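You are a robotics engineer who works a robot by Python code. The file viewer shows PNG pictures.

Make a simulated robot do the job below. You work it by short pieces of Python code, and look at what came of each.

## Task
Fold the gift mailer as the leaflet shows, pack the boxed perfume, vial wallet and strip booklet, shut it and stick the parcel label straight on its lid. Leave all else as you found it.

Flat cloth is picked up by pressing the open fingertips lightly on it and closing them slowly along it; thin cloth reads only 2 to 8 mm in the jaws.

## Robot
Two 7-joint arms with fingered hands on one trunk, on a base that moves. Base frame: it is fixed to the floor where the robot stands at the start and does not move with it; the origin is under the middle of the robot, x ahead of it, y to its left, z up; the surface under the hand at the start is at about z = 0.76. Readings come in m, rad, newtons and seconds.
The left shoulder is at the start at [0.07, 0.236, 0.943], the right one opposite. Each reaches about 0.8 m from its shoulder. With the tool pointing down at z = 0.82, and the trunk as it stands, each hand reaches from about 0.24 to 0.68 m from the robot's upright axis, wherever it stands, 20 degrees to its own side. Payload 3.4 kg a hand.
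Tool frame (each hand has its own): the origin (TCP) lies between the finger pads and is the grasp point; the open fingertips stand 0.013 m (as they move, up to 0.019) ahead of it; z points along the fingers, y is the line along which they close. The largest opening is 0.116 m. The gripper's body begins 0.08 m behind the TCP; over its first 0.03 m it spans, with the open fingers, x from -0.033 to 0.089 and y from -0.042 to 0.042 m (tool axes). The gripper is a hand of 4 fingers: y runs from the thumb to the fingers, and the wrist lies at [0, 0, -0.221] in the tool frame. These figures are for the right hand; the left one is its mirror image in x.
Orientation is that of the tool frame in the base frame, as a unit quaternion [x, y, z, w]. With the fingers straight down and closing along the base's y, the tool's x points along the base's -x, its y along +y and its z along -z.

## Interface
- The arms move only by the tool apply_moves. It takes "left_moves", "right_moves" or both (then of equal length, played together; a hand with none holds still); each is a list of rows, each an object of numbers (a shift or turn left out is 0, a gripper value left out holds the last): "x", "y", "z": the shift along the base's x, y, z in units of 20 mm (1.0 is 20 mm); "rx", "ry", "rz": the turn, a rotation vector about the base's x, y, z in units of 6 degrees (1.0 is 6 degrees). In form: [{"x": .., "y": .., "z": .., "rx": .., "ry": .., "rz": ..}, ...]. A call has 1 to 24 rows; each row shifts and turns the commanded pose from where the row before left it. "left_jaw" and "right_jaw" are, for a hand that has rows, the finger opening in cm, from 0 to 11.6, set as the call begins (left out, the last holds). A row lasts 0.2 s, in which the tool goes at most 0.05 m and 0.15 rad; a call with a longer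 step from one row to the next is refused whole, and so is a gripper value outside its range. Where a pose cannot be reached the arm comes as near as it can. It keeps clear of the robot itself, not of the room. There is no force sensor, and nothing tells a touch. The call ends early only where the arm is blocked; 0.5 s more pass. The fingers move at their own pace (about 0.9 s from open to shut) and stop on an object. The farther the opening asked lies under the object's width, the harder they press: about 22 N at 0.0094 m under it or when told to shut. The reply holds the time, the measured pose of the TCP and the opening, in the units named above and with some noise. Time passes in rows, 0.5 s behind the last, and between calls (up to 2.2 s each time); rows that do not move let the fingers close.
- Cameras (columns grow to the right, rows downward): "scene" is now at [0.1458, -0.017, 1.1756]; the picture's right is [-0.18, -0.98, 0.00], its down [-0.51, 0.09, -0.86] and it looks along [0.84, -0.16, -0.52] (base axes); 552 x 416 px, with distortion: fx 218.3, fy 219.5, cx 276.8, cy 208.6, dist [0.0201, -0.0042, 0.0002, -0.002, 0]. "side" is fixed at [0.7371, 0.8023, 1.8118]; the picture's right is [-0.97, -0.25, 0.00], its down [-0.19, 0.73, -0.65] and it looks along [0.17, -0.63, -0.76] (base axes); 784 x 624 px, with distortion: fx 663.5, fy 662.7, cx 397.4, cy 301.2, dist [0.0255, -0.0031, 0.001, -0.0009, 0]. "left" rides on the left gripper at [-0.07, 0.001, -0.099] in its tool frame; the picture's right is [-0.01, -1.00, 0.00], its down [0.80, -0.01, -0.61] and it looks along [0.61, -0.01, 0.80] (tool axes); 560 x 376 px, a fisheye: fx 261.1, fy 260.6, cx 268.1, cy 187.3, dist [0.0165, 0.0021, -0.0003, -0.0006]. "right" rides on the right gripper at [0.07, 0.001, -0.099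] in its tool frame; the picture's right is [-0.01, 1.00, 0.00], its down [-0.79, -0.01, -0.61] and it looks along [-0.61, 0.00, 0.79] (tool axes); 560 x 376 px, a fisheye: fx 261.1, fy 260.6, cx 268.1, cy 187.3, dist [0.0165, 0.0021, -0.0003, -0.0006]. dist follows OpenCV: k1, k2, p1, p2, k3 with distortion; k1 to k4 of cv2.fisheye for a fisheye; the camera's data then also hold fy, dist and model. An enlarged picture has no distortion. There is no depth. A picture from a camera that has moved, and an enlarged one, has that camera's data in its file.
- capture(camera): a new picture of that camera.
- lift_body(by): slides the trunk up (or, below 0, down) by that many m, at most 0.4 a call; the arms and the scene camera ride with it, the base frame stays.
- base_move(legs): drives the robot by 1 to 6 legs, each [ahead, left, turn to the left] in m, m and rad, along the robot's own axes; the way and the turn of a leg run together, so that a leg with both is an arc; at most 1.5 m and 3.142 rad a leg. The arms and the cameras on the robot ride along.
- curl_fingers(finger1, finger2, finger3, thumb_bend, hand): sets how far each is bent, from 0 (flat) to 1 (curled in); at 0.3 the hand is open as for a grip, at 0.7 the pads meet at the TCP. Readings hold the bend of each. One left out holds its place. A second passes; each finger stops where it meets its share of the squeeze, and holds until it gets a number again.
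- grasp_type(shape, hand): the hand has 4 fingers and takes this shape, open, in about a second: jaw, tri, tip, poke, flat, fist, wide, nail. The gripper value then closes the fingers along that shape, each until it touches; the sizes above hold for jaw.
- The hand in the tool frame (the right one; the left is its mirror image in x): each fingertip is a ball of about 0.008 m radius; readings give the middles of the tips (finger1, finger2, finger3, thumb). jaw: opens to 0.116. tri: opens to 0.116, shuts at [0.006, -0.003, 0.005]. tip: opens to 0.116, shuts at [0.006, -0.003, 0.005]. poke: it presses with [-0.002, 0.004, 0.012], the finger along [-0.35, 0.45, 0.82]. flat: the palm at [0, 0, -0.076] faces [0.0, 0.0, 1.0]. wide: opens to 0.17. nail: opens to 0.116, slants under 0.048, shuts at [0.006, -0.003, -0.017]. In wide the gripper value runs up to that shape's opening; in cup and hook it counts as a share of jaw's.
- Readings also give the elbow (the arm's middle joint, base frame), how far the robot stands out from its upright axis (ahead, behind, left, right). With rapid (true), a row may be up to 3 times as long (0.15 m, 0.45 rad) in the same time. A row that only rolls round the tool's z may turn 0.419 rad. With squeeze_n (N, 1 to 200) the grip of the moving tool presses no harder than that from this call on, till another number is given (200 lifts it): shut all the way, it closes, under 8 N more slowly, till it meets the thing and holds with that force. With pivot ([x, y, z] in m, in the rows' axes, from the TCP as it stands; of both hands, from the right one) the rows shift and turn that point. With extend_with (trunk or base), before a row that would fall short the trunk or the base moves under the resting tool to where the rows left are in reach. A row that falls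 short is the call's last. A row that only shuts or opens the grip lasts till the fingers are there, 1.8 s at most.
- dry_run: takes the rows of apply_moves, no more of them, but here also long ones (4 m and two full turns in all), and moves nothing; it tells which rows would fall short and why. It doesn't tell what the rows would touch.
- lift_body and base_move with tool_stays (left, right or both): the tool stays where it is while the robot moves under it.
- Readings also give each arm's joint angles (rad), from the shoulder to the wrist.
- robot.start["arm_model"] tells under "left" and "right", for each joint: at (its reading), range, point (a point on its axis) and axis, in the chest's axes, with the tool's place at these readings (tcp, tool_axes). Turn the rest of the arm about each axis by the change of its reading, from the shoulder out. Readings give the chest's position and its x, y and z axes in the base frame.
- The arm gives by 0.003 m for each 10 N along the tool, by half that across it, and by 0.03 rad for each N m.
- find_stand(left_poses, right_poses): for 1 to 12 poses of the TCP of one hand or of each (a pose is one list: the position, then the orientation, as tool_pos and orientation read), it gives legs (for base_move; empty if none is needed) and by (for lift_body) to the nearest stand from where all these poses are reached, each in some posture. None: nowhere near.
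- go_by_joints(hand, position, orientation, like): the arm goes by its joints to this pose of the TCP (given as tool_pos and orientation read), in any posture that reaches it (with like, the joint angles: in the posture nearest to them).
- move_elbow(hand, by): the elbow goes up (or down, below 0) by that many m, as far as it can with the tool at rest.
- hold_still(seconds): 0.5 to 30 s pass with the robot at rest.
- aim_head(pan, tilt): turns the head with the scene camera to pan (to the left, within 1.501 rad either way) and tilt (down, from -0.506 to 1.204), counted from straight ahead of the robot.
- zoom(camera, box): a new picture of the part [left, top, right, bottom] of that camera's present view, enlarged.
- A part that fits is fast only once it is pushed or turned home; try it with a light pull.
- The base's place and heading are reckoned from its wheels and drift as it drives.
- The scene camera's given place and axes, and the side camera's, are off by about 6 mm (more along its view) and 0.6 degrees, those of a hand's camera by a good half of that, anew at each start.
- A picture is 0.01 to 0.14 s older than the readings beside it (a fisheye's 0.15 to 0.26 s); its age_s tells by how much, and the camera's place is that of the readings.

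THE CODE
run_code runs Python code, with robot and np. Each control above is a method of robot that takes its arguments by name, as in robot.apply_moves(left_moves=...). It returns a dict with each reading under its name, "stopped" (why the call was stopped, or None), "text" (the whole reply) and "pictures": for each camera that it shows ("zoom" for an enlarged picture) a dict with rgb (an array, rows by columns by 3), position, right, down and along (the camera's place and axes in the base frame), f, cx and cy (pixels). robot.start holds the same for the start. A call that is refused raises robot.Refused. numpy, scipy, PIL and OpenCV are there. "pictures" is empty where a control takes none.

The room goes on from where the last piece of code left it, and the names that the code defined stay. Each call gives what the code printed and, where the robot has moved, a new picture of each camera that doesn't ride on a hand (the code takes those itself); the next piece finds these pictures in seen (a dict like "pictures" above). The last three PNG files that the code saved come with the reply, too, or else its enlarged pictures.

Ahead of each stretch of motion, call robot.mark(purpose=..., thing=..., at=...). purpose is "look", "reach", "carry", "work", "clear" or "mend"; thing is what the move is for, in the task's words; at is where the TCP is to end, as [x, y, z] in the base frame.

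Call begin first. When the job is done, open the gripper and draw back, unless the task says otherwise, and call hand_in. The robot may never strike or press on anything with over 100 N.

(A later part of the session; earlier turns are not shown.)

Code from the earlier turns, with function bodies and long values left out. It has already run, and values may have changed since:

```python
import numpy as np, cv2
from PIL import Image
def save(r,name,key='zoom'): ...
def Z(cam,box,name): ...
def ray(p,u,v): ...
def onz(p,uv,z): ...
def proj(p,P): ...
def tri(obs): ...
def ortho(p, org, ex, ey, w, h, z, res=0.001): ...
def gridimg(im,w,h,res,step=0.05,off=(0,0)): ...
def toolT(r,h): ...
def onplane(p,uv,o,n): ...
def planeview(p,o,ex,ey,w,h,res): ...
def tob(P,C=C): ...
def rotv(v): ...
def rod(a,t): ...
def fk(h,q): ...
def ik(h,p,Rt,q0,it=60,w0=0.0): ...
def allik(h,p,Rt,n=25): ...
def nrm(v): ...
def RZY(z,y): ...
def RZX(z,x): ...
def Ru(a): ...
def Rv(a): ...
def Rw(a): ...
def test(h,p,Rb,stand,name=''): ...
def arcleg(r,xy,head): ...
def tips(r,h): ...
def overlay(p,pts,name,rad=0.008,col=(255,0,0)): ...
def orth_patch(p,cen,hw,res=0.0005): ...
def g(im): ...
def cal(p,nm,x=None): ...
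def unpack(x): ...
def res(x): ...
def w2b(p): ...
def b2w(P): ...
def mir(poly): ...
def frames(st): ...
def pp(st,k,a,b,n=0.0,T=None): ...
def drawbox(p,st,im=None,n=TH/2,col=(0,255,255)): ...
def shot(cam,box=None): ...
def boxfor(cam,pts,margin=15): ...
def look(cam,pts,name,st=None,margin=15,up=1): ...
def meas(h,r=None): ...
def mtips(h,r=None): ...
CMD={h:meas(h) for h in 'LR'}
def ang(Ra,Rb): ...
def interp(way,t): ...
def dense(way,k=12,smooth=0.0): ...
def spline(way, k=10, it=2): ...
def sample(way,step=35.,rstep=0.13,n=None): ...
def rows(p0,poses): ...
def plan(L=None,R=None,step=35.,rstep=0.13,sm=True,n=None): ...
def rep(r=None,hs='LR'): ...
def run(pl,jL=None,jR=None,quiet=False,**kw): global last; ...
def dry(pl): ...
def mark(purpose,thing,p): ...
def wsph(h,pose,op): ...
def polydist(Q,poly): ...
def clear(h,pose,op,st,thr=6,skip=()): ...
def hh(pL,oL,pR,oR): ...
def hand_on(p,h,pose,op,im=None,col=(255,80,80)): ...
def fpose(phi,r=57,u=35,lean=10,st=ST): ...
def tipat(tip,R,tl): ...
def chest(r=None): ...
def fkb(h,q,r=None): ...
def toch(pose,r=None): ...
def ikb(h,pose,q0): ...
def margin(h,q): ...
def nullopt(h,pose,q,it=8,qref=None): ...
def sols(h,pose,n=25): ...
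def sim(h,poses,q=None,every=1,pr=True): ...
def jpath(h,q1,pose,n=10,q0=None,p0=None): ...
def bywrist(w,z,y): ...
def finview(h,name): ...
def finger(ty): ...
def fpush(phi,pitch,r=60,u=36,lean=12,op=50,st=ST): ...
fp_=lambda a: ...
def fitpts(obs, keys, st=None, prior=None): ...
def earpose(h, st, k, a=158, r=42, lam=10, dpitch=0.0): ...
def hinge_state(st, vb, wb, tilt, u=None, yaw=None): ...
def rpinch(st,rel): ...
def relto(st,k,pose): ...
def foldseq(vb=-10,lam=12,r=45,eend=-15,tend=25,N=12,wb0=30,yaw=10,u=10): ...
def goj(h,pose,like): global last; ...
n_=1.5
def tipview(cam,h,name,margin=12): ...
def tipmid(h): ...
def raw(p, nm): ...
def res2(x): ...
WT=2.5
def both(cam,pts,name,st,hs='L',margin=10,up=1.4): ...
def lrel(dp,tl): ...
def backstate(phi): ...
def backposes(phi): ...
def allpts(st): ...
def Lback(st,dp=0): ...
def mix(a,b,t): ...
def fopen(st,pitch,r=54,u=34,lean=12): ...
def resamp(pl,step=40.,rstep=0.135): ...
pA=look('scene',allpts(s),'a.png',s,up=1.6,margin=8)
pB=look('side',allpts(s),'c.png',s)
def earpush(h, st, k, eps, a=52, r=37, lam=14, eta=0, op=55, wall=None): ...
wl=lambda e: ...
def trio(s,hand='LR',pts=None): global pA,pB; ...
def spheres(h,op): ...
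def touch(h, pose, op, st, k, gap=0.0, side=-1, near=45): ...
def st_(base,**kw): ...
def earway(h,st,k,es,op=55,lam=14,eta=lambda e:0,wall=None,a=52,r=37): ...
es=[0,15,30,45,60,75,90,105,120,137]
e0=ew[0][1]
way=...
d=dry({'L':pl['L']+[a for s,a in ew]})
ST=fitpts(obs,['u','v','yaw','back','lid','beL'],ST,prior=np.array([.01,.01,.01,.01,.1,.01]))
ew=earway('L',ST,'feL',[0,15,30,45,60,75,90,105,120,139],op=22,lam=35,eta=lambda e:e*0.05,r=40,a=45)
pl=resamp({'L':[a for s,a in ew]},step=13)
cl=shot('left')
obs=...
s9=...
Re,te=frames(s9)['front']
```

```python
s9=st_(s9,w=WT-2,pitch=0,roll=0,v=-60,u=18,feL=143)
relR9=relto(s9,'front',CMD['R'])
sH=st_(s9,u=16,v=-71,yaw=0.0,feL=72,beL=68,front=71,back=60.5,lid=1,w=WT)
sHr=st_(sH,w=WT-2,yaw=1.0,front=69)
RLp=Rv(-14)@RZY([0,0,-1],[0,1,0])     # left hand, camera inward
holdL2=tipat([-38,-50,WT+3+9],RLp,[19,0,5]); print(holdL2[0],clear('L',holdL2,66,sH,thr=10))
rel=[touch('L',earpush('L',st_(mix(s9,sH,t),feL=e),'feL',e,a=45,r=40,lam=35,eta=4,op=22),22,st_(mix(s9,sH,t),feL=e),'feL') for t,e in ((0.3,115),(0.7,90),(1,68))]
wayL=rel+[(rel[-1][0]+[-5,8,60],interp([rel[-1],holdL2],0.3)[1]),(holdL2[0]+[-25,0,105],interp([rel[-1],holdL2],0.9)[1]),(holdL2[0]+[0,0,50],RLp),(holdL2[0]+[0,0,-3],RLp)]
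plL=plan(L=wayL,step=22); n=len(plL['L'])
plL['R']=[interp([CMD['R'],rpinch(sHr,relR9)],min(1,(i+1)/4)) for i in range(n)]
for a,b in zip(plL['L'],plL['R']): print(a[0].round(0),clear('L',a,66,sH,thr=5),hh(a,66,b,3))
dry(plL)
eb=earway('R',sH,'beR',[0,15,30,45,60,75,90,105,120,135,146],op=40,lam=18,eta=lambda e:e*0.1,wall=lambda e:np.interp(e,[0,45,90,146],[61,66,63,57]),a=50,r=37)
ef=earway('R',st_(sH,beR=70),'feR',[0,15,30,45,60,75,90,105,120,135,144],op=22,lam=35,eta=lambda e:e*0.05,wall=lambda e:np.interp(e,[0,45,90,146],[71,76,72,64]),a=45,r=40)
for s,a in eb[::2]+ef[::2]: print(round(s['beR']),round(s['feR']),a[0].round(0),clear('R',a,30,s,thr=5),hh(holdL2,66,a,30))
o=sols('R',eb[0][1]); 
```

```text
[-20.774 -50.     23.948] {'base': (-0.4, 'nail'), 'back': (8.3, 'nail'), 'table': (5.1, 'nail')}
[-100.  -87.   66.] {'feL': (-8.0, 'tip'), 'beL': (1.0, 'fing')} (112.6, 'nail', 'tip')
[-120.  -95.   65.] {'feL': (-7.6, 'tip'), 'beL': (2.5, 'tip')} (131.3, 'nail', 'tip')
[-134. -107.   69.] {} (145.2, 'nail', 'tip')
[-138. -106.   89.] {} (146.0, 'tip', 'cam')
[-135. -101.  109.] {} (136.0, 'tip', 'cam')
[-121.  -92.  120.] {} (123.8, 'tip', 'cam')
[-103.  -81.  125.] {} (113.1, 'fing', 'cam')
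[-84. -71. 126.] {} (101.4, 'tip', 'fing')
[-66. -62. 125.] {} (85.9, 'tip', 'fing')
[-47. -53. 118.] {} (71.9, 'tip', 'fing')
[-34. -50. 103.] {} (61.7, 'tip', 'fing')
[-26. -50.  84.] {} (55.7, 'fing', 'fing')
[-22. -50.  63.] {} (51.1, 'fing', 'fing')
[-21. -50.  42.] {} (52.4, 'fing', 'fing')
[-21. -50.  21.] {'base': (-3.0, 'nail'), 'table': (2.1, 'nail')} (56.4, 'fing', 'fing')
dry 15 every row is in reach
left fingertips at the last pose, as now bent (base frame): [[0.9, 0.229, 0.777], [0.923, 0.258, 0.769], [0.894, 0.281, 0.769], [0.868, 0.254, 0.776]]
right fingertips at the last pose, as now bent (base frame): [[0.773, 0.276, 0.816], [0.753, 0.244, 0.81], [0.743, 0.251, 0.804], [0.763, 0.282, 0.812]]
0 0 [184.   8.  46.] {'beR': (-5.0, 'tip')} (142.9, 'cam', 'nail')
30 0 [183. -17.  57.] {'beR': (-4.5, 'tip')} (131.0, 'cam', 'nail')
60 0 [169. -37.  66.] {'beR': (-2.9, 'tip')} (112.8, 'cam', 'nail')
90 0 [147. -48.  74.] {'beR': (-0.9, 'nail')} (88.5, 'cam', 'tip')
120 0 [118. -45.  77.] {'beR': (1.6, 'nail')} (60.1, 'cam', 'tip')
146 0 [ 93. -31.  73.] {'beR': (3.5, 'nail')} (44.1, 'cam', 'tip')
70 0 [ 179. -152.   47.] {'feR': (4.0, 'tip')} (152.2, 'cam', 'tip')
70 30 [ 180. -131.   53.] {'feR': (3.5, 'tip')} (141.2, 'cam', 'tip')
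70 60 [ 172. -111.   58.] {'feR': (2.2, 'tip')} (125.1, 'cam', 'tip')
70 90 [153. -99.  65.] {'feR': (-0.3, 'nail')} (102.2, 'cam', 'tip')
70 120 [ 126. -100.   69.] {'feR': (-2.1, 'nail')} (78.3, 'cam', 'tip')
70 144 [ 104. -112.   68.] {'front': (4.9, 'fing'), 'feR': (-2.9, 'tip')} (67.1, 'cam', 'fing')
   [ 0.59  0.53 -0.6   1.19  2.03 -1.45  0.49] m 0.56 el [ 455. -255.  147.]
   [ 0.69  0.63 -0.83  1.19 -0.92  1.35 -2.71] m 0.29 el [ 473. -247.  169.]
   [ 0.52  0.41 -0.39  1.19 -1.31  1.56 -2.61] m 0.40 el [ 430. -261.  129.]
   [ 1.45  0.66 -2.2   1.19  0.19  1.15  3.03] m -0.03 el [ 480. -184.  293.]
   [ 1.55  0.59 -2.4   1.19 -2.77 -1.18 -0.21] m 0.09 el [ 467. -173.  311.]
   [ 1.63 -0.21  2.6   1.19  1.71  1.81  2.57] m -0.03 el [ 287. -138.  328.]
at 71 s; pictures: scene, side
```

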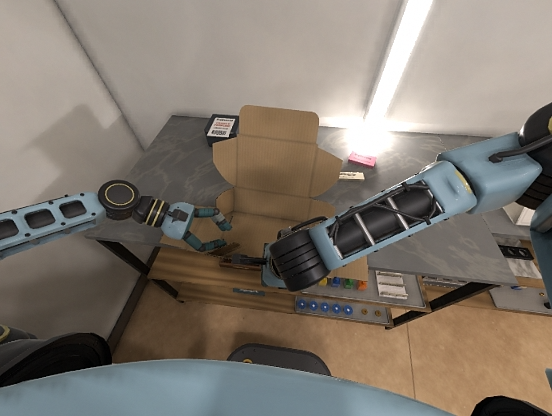

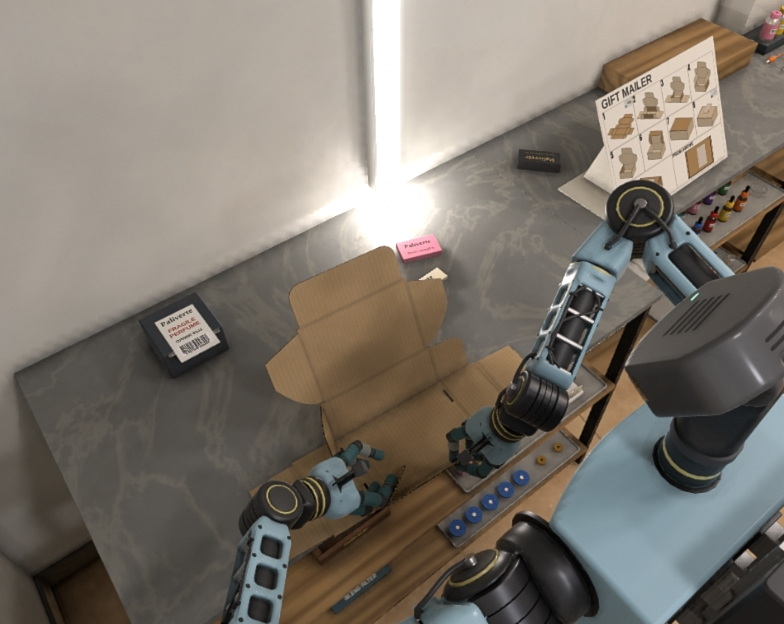

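```python
for i in range(8,len(plL['L'])): plL['L'][i]=(plL['L'][i][0]+[0,-3,0],plL['L'][i][1])
mark('reach','gift mailer: hold the base',plL['L'][-1][0])
run({h:plL[h][:5] for h in 'LR'},quiet=True)
run({'L':plL['L'][5:]},jL=6.6); rep(hs='R'); print(mtips('L').round(1))
trio(sH)
```

```text
L pos [-19.3 -52.7  24.6] err [1.4 0.3 3.7] rot [ 0.1 -0.1 -0.3] w 0.0643 q [ 0.85  0.78 -1.05  1.95  1.23 -1.51  1.01] el [-314. -236.  208.]
R pos [  61.3 -164.6   56.8] err [-0.2 -1.1 -1. ] rot [-0.1 -0.1 -0.2] w 0.0 q [ 1.84  0.25 -2.03  2.3   1.08 -1.05  2.04] el [ 374. -142.  400.]
[[  0.6 -11.5  24.5]
 [-35.6 -11.9  16.8]
 [-36.5 -92.6  16.1]
 [ -1.  -93.5  25.2]]
at 75 s; pictures: scene, side, a.png, c.png, b.png
```

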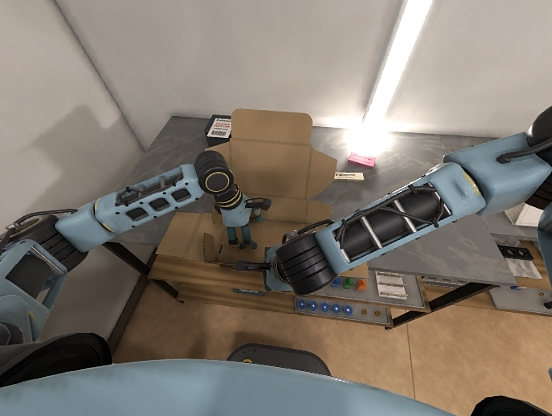

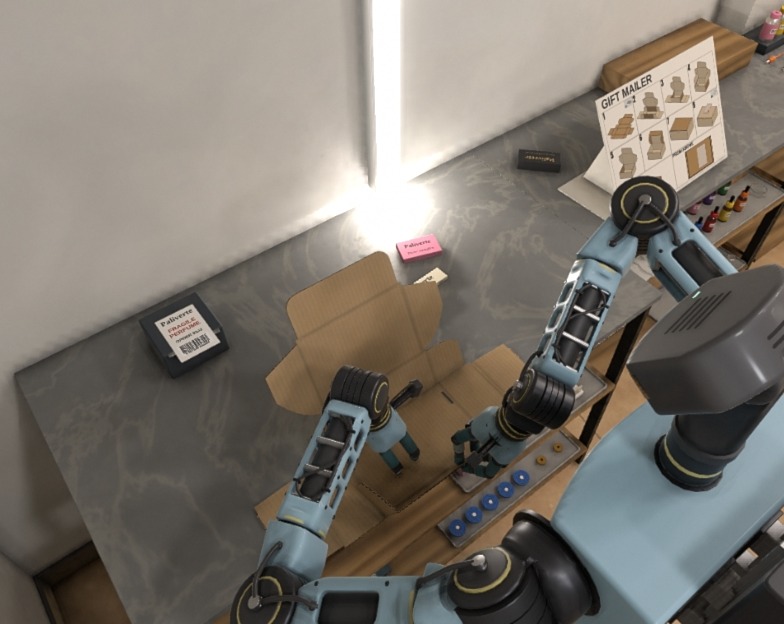

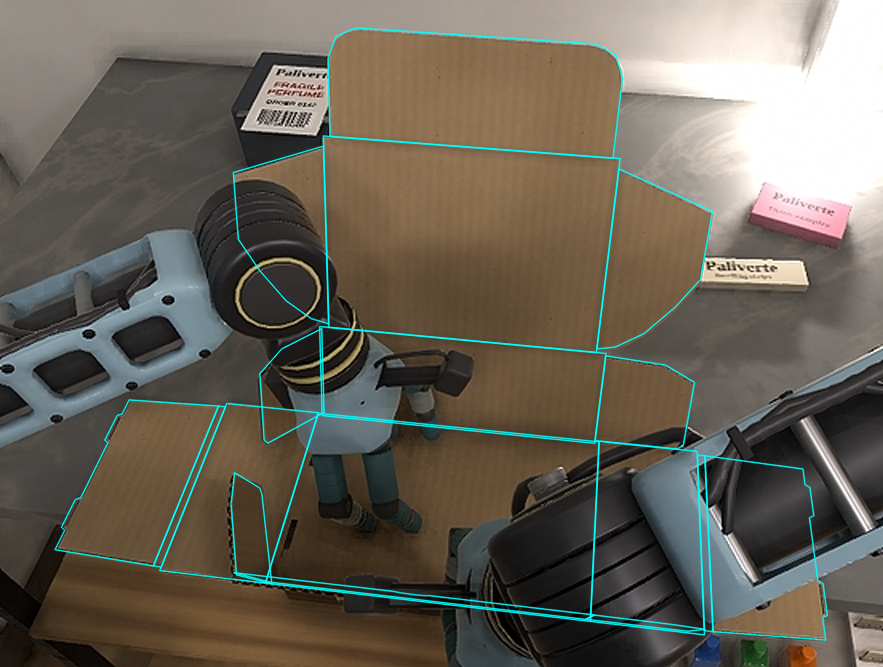

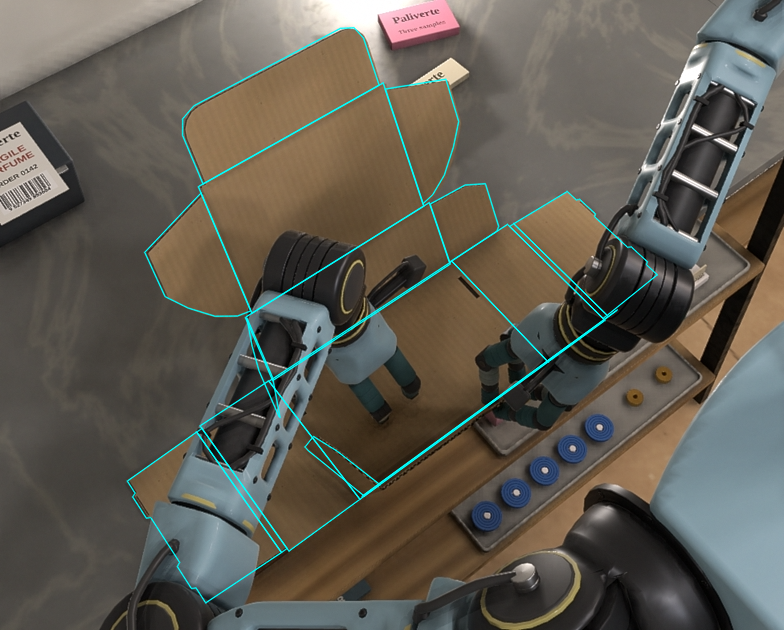

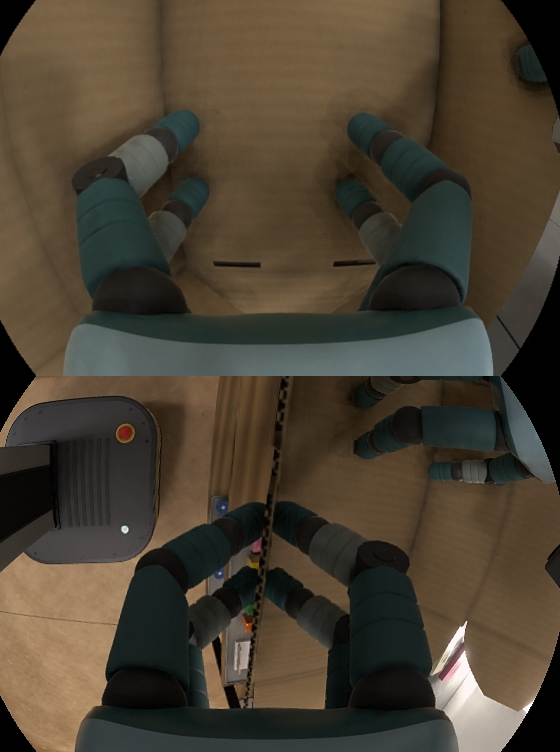

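```python
ST=st_(sH,u=17,front=69)
eb=earway('R',ST,'beR',[0,15,30,45,60,75,90,105,120,135,148],op=40,lam=18,eta=lambda e:e*0.1,wall=lambda e:np.interp(e,[0,45,90,148],[61,66,63,57]),a=50,r=37)
e0=eb[0][1]; c0=CMD['R']
way=[(c0[0]-c0[1][:,2]*45,c0[1]),(np.array([160,-125,125.]),interp([c0,e0],0.35)[1]),(e0[0]+[60,-30,35],interp([c0,e0],0.85)[1]),(e0[0]+[50,14,8],e0[1]),(e0[0]+[0,7,0],e0[1])]
pl=plan(R=way,step=35); print([clear('R',ps,40,ST,thr=5) for ps in pl['R']],[clear('R',a,40,s,thr=4) for s,a in eb])
sim('R',pl['R']+[a for s,a in eb],every=4)
d=dry({'R':pl['R'][1::2]+[a for s,a in eb]})
if 'every row' in d['text']:
    mark('reach','gift mailer: right back ear',pl['R'][-1][0]); run({'R':[CMD['R']]+pl['R']},jR=4.0); trio(ST,'R')
```

```text
[{}, {}, {}, {}, {}, {}, {}, {}, {}, {}, {}, {}, {}] [{'beR': (0.0, 'tip')}, {'beR': (0.0, 'tip')}, {'beR': (-0.0, 'tip')}, {'beR': (-0.0, 'tip')}, {'beR': (-0.0, 'tip')}, {'beR': (0.0, 'nail')}, {'beR': (0.0, 'nail')}, {'beR': (-0.0, 'nail')}, {'beR': (0.0, 'nail')}, {'beR': (0.0, 'nail')}, {'beR': (-0.0, 'nail')}]
0 [ 1.88  0.35 -1.95  2.37  1.16 -1.07  1.99] m 0.14 el [ 399. -152.  409.] 
4 [ 1.71  1.08 -1.87  2.31  1.72 -0.81  1.13] m 0.21 el [ 559. -257.  351.] 
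8 [ 1.27  1.1  -1.59  1.72  2.46 -1.    0.37] m 0.40 el [ 562. -268.  294.] 
12 [ 0.94  0.71 -1.29  1.14  2.58 -1.24  0.27] m 0.29 el [ 488. -222.  212.] 
16 [ 0.72  0.91 -1.08  1.57  2.4  -1.01  0.39] m 0.46 el [ 531. -275.  207.] 
20 [ 0.68  0.92 -1.05  1.8   2.2  -0.81  0.73] m 0.66 el [ 532. -281.  203.] 
23 [ 0.74  0.79 -1.1   1.75  2.03 -0.75  0.98] m 0.76 el [ 506. -257.  192.] 
dry 17 every row is in reach
right fingertips at the last pose, as now bent (base frame): [[0.861, 0.151, 0.837], [0.833, 0.157, 0.812], [0.828, 0.167, 0.818], [0.854, 0.16, 0.843]]
R pos [187.3  14.9  44.2] err [ 2.1  0.  -2. ] rot [-0.2 -0.1 -0. ] w 0.0404 q [ 0.99  0.73 -1.38  1.16  2.65 -1.22  0.24] el [ 494. -223.  220.]
at 80 s; pictures: scene, side, a.png, c.png, b.png
```

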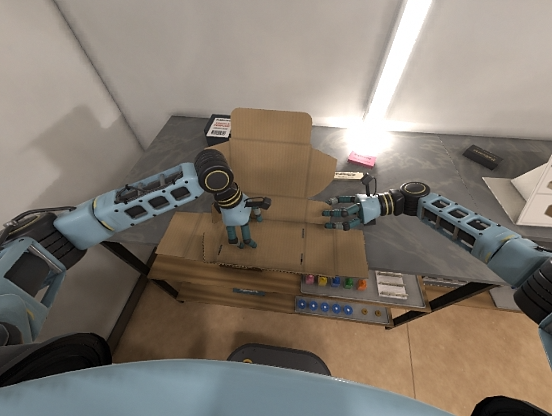

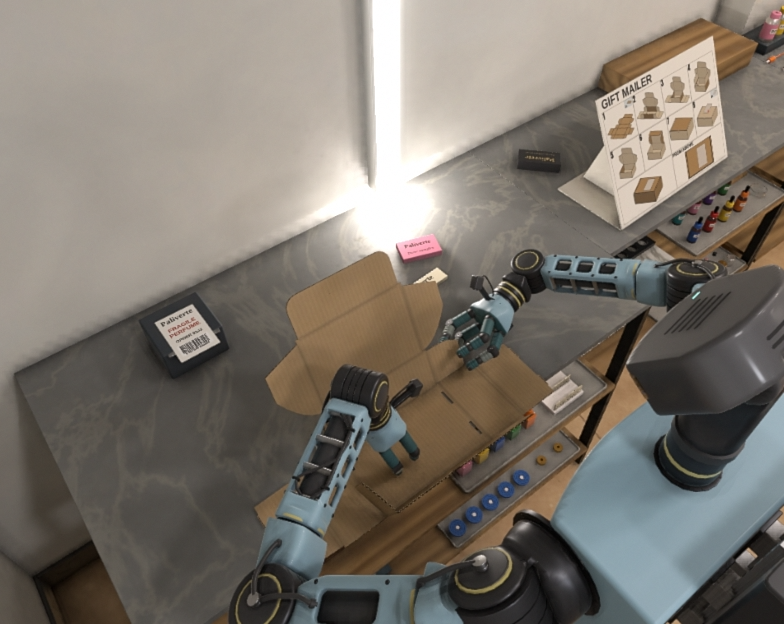

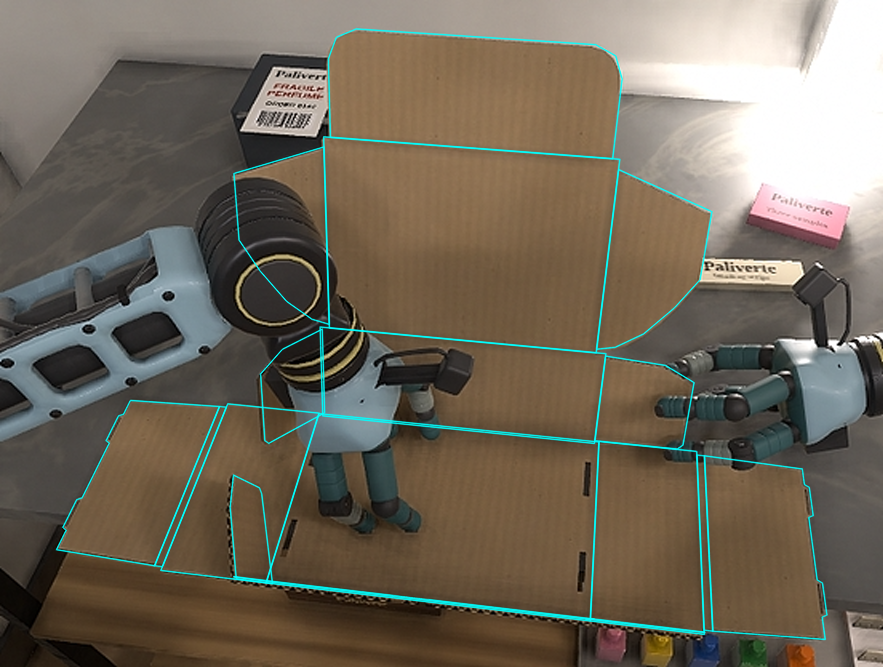

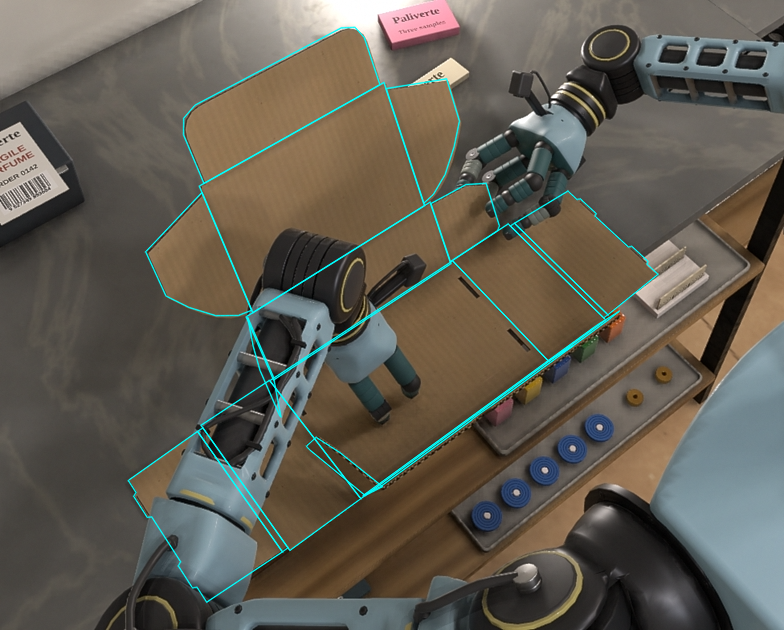

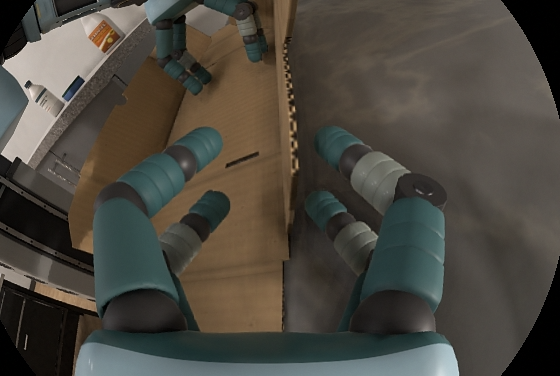

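```python
ST['front']=66
pl=resamp({'R':[a for s,a in eb]},step=13)
mark('work','gift mailer: right back ear',pl['R'][-1][0]); run(pl); rep(hs='L')
s=st_(eb[-1][0],front=66); trio(s,'R'); cr=shot('right'); Image.fromarray(drawbox(cr,s)).save('b.png')
```

```text
R pos [ 94.1 -31.1  71.8] err [ 1.3 -1.  -0.7] rot [ 0.1 -0.1  0. ] w 0.0404 q [ 1.    0.85 -1.42  1.78  2.29 -0.6   0.85] el [ 519. -238.  233.]
L pos [-18.8 -52.7  24.8] err [2.  0.3 3.9] rot [ 0.   0.2 -0.3] w 0.0654 q [ 0.87  0.78 -1.07  1.95  1.24 -1.5   1.01] el [-315. -237.  212.]
at 83 s; pictures: scene, side, a.png, c.png, b.png
```

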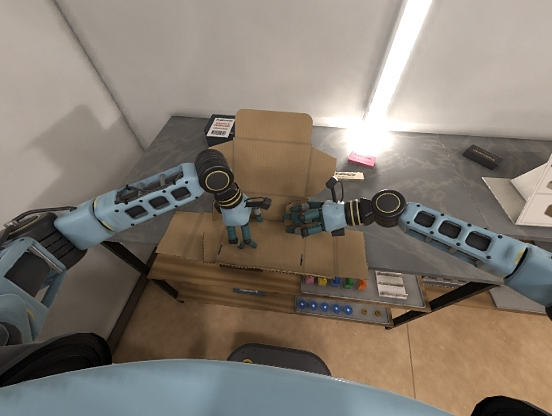

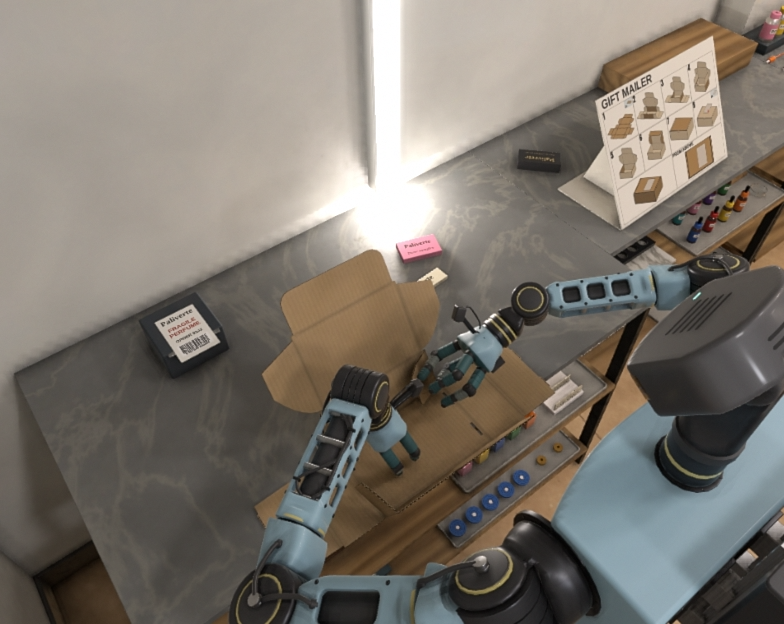

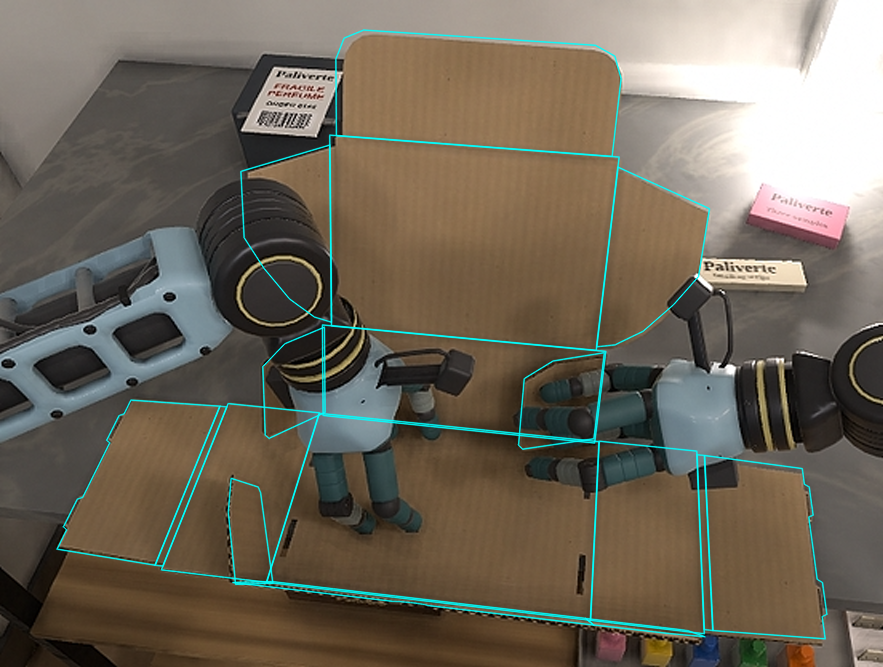

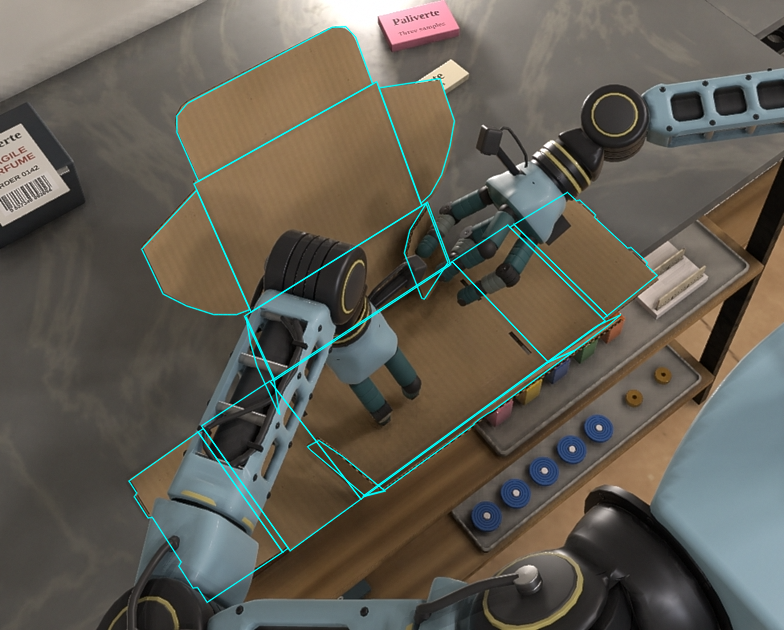

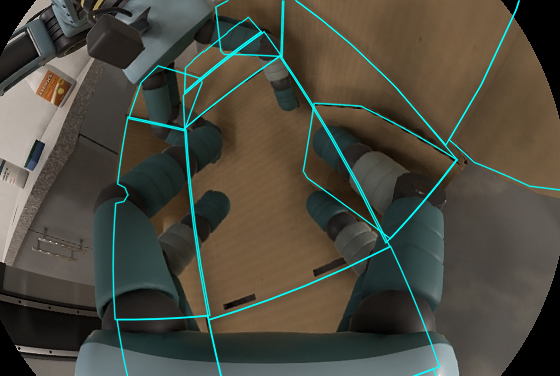

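```python
ST=st_(ST,beR=74,back=60)
ef=earway('R',ST,'feR',[0,15,30,45,60,75,90,105,120,135,146],op=22,lam=35,eta=lambda e:e*0.06,wall=lambda e:np.interp(e,[0,45,90,146],[66,71,68,62]),a=45,r=40)
e0=ef[0][1]; c0=CMD['R']
way=[(c0[0]+[55,-16,2],c0[1]),(np.array([220,-68,78.]),interp([c0,e0],0.3)[1]),(e0[0]+[62,10,18],interp([c0,e0],0.85)[1]),(e0[0]+[45,-18,10],e0[1]),(e0[0]+[0,-6,0],e0[1])]
pl=plan(R=way,step=28); print([clear('R',ps,22,ST,thr=4) for ps in pl['R']],[clear('R',a,22,s,thr=4) for s,a in ef])
sim('R',pl['R']+[a for s,a in ef],every=4)
d=dry({'R':pl['R']+[a for s,a in ef]})
if 'every row' in d['text']:
    mark('reach','gift mailer: right front ear',pl['R'][-1][0]); run(pl,jR=2.2); trio(ST,'R')
```

```text
[{'beR': (-7.5, 'fing')}, {'beR': (-8.3, 'tip')}, {}, {}, {}, {}, {}, {}, {}, {}, {}, {}] [{'feR': (0.0, 'tip')}, {'feR': (0.0, 'tip')}, {'feR': (-0.0, 'tip')}, {'feR': (-0.5, 'tip')}, {'feR': (-0.0, 'tip')}, {'feR': (-2.2, 'tip')}, {'feR': (-0.7, 'nail')}, {'feR': (-0.7, 'nail')}, {'feR': (-0.4, 'nail')}, {'feR': (-0.0, 'tip')}, {'feR': (-0.0, 'tip')}]
0 [ 0.94  0.92 -1.35  1.8   2.3  -0.66  0.81] m 0.56 el [ 532. -255.  232.] 
4 [ 0.7   1.26 -1.12  1.99  2.31 -0.74  0.42] m 0.52 el [ 583. -330.  262.] 
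8 [ 0.47  1.57 -1.08  2.3   2.35 -0.46 -0.2 ] m 0.21 el [ 604. -386.  319.] 
12 [ 0.43  1.39 -1.13  2.38  1.64 -0.32  0.26] m 0.13 el [ 595. -368.  275.] 
16 [ 0.55  1.24 -1.05  2.24  1.75 -0.58  0.29] m 0.27 el [ 582. -339.  250.] 
20 [ 0.64  1.07 -1.08  2.23  1.49 -0.64  0.46] m 0.29 el [ 558. -307.  221.] 
22 [ 0.63  1.01 -1.12  2.26  1.31 -0.65  0.56] m 0.25 el [ 548. -300.  209.] 
dry 23 every row is in reach
right fingertips at the last pose, as now bent (base frame): [[0.794, 0.205, 0.849], [0.794, 0.178, 0.823], [0.75, 0.201, 0.797], [0.749, 0.228, 0.823]]
R pos [ 180.  -162.7   47.9] err [ 0.4 -0.5  1.3] rot [ 0.1  0.3 -0.1] w 0.0216 q [ 0.59  1.42 -1.32  2.41  1.65 -0.27  0.25] el [ 597. -368.  283.]
at 86 s; pictures: scene, side, a.png, c.png, b.png
```

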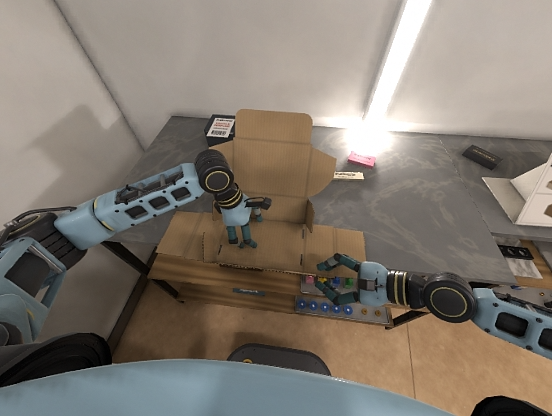

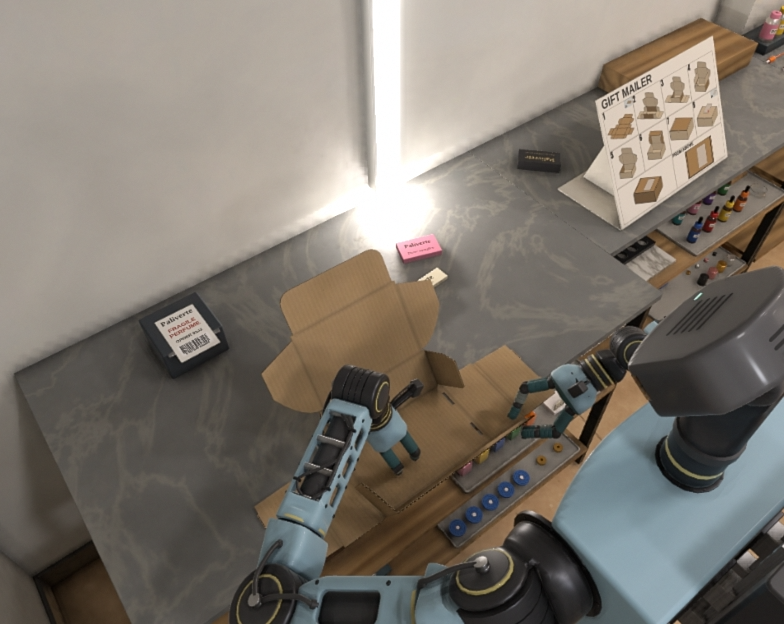

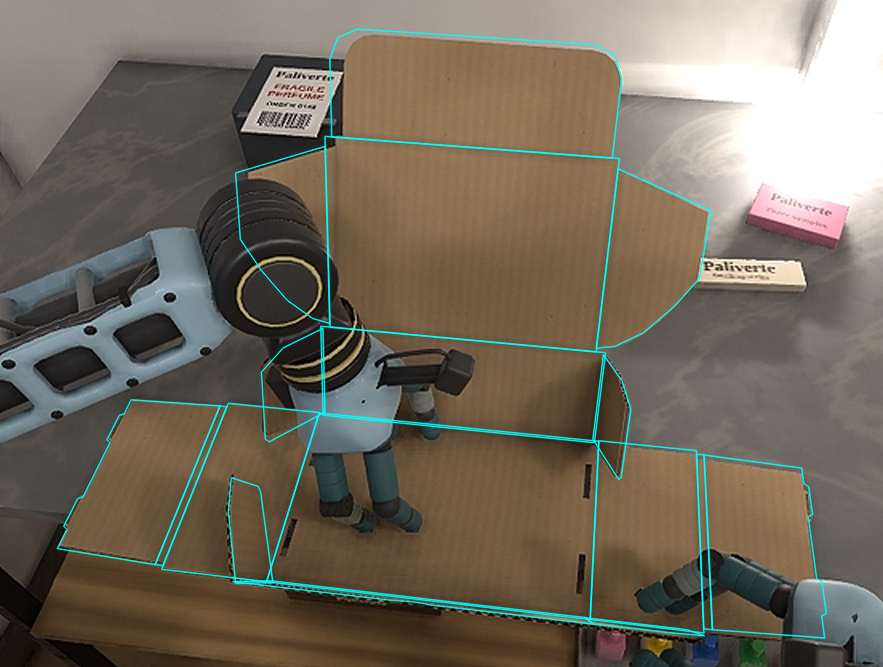

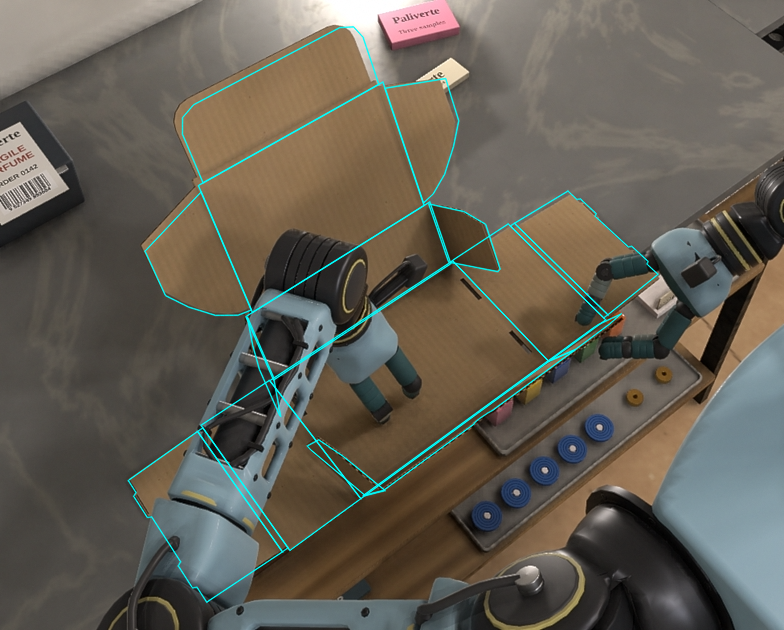

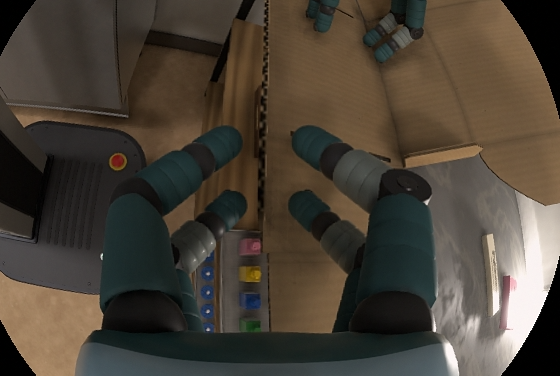

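```python
ST=st_(ST,back=56.5,front=65)
pl=resamp({'R':[a for s,a in ef]},step=13)
mark('work','gift mailer: right front ear',pl['R'][-1][0]); run(pl); rep(hs='L')
s=st_(ST,feR=146,front=62); trio(s,'R'); cr=shot('right'); Image.fromarray(drawbox(cr,s)).save('b.png')
```

```text
R pos [ 104.4 -114.6   70. ] err [1.  0.8 0.9] rot [-0.2  0.1  0.3] w 0.0232 q [ 0.83  1.05 -1.32  2.26  1.35 -0.55  0.6 ] el [ 556. -287.  238.]
L pos [-20.  -51.9  24.5] err [0.8 1.1 3.6] rot [ 0.1  0.3 -0.3] w 0.0645 q [ 0.87  0.78 -1.08  1.95  1.24 -1.5   1.01] el [-316. -239.  212.]
at 89 s; pictures: scene, side, a.png, c.png, b.png
```

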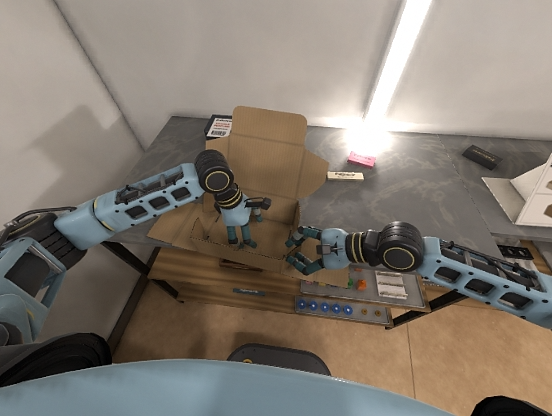

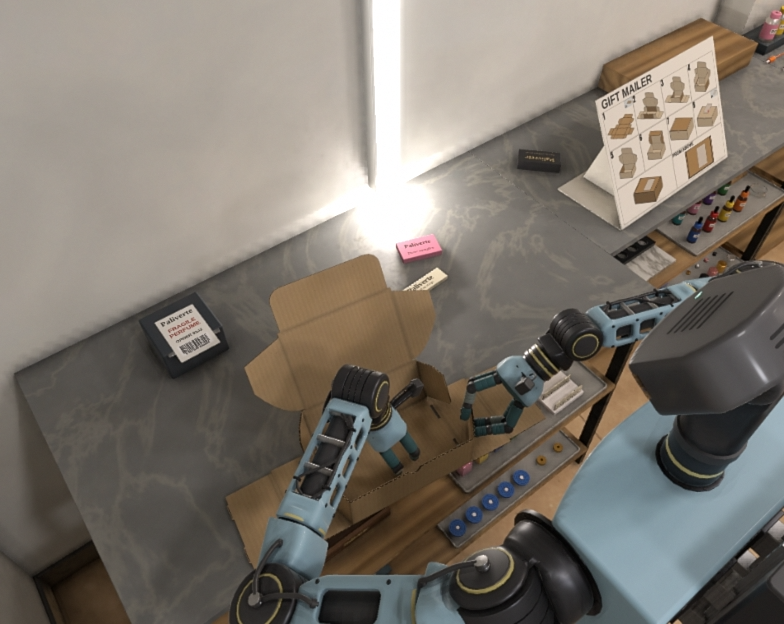

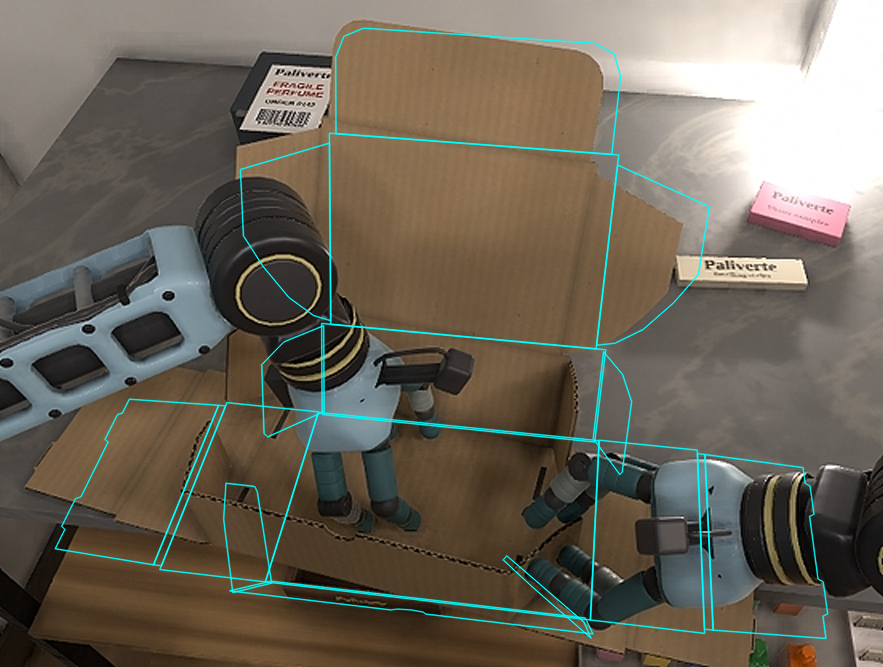

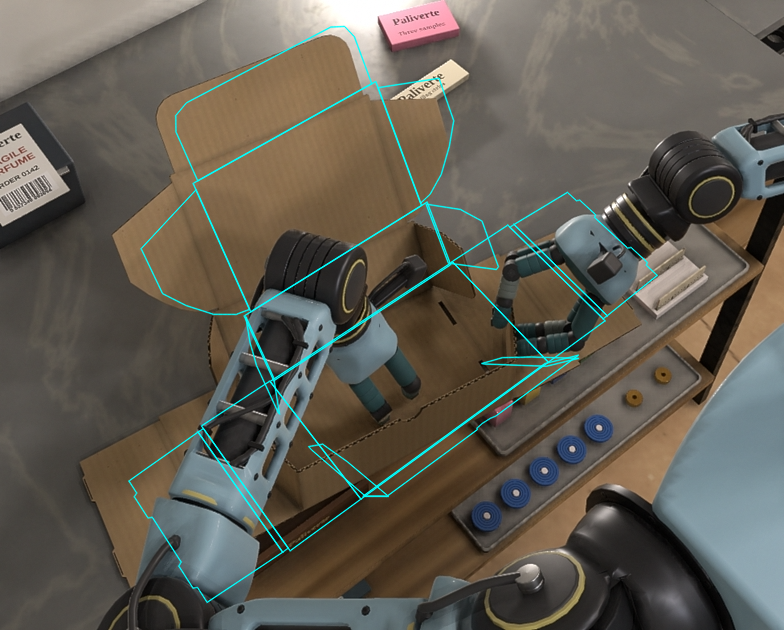

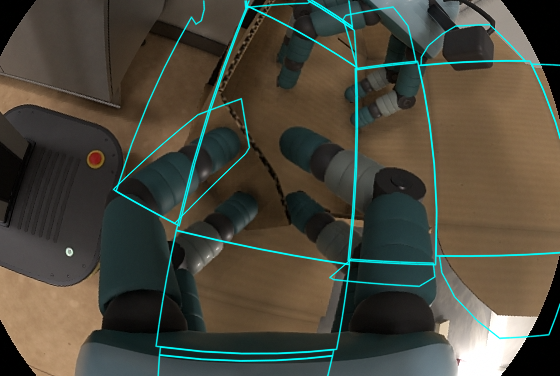

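```python
qa=look('scene',[(20,-170,80),(200,-60,0),(20,-60,90)],'a.png',None,up=1.6)
qb=look('side',[(20,-170,80),(200,-60,0),(20,-60,90)],'c.png',None,margin=25)
qc=shot('right',[120,0,440,320]); Image.fromarray(qc['rgb']).save('b.png'); print(mtips('R').round(0),mtips('L').round(1))
```

```text
[[  89. -111.   88.]
 [ 110.  -93.   63.]
 [ 114. -116.   49.]
 [  94. -140.   71.]] [[  0.  -10.7  24.2]
 [-36.7 -12.   14.9]
 [-37.  -93.3  14.8]
 [ -1.7 -92.7  25. ]]
at 89 s; pictures: a.png, c.png, b.png
```

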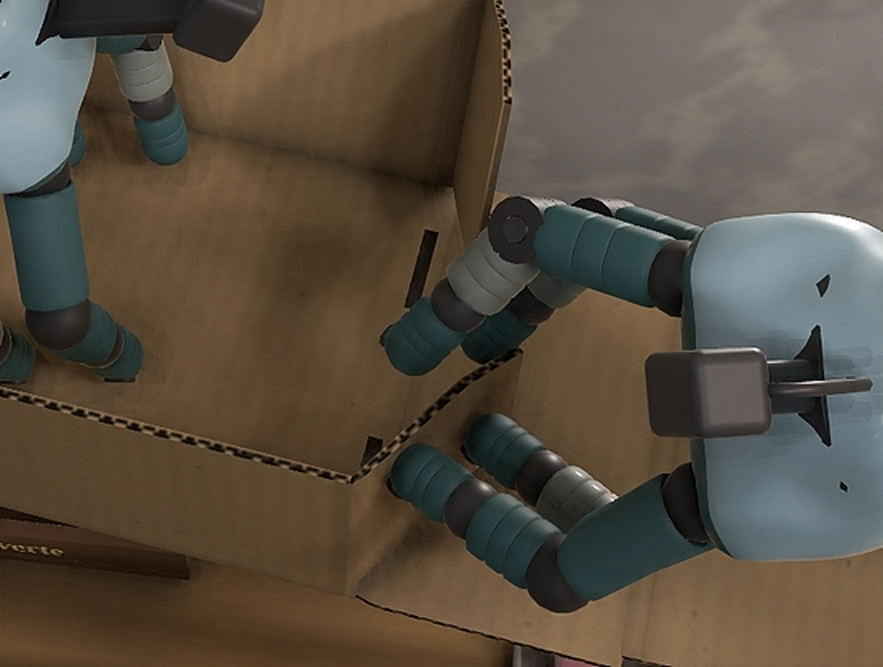

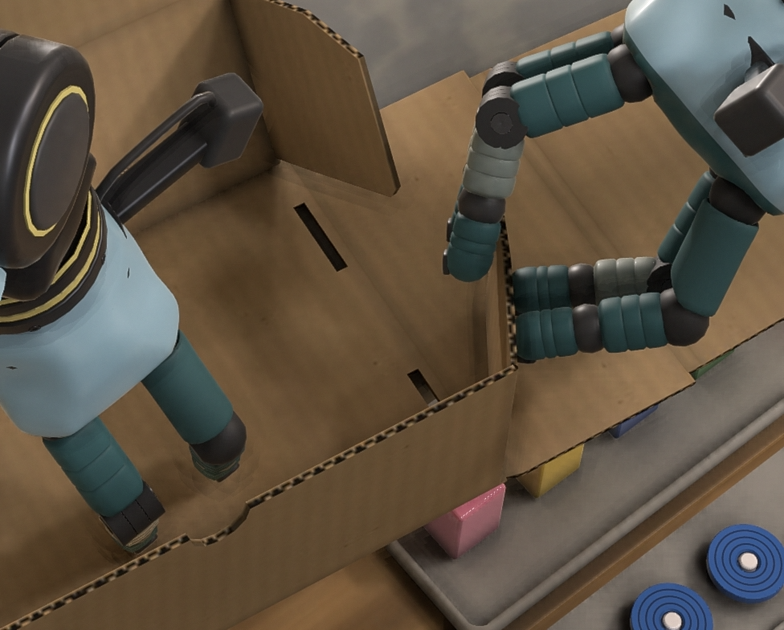

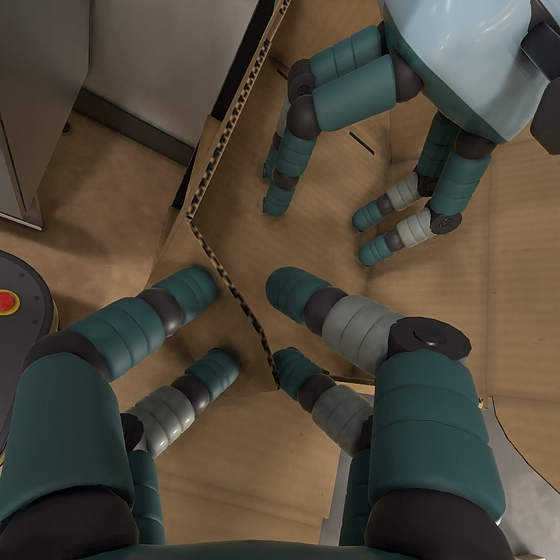

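```python
obs=[(qa,(353,481),'front',113.5,-152.5,0),(qa,(353,596),'front',113.5,-75.5,-1),(qa,(521,352),'feR',184,-135,0),(qa,(421,269),'base',110.5,40.5,n_),(qa,(452,187),'base',113,74,n_),(qa,(508,103),'beR',184,137,0),
(qb,(515,369),'front',113.5,-152.5,0),(qb,(508,477),'front',113.5,-75.5,-1),(qb,(320,237),'base',110.5,40.5,n_),(qb,(359,56),'beR',184,137,0),(qb,(398,192),'beR',184,80,0),(qb,(694,381),'outR',196,-75.5,n_),(qb,(465,72),'outR',196,76,n_),(qb,(503,222),'feR',184,-135,0),
(pA,(324,118),'lid',-106,300,n_),(pA,(595,157),'lid',106,300,n_),(pA,(237,146),'wL',-175,269,n_),(pA,(683,223),'wR',175,269,n_),(pA,(25,487),'inL',-279,-69,n_),(pB,(113,236),'wL',-175,269,n_),(pB,(80,462),'inL',-279,69.5,n_),(pA,(209,421),'feL',-184,-135,0),(pA,(186,492),'front',-113.5,-152.5,0)]
ST=fitpts(obs,['u','v','yaw','back','lid','front','feR','beR','feL'],st_(ST,u=-15,yaw=-6,front=93,feR=60))
Re,te=frames(ST)['feR']; print(((mtips('R')-te)@Re).round(1).tolist())
Image.fromarray(drawbox(pA,ST)).save('a.png'); Image.fromarray(drawbox(pB,ST)).save('b.png')
print([pp(ST,k,a,b).round(0) for k,a,b in (('inL',-279,-69),('inR',279,-69))])
```

```text
{'u': -24.0, 'v': -65.1, 'yaw': -8.1, 'back': 56.9, 'lid': -1.8, 'front': 92.3, 'feR': 59.7, 'beR': 77.6, 'feL': 72.7} res [ 0.8  0.1 -1.6  1.4  0.8 -0.1  1.4 -0.8  0.7 -0.2 -0.2 -0.8  0.6 -0.8 -1.5  3.1  0.5 -1.6  0.5 -0.2  0.5  1.1  1.2 -1.  -0.1 -1.6 -0.5 -2.  -1.7 -1.1  2.1
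  3.6 -0.4 -1.2  1.4 -0.6 -1.8  0.8 -2.  -1.8 -1.2  0.2  0.   1.3 -2.3 -0.3]
[[152.8, -161.0, 16.7], [181.3, -136.7, 12.4], [165.6, -122.6, -5.1], [133.2, -143.3, -4.0]]
[array([-310.,  -94.,    4.]), array([ 243., -173.,    4.])]
at 89 s; pictures: a.png, b.png
```

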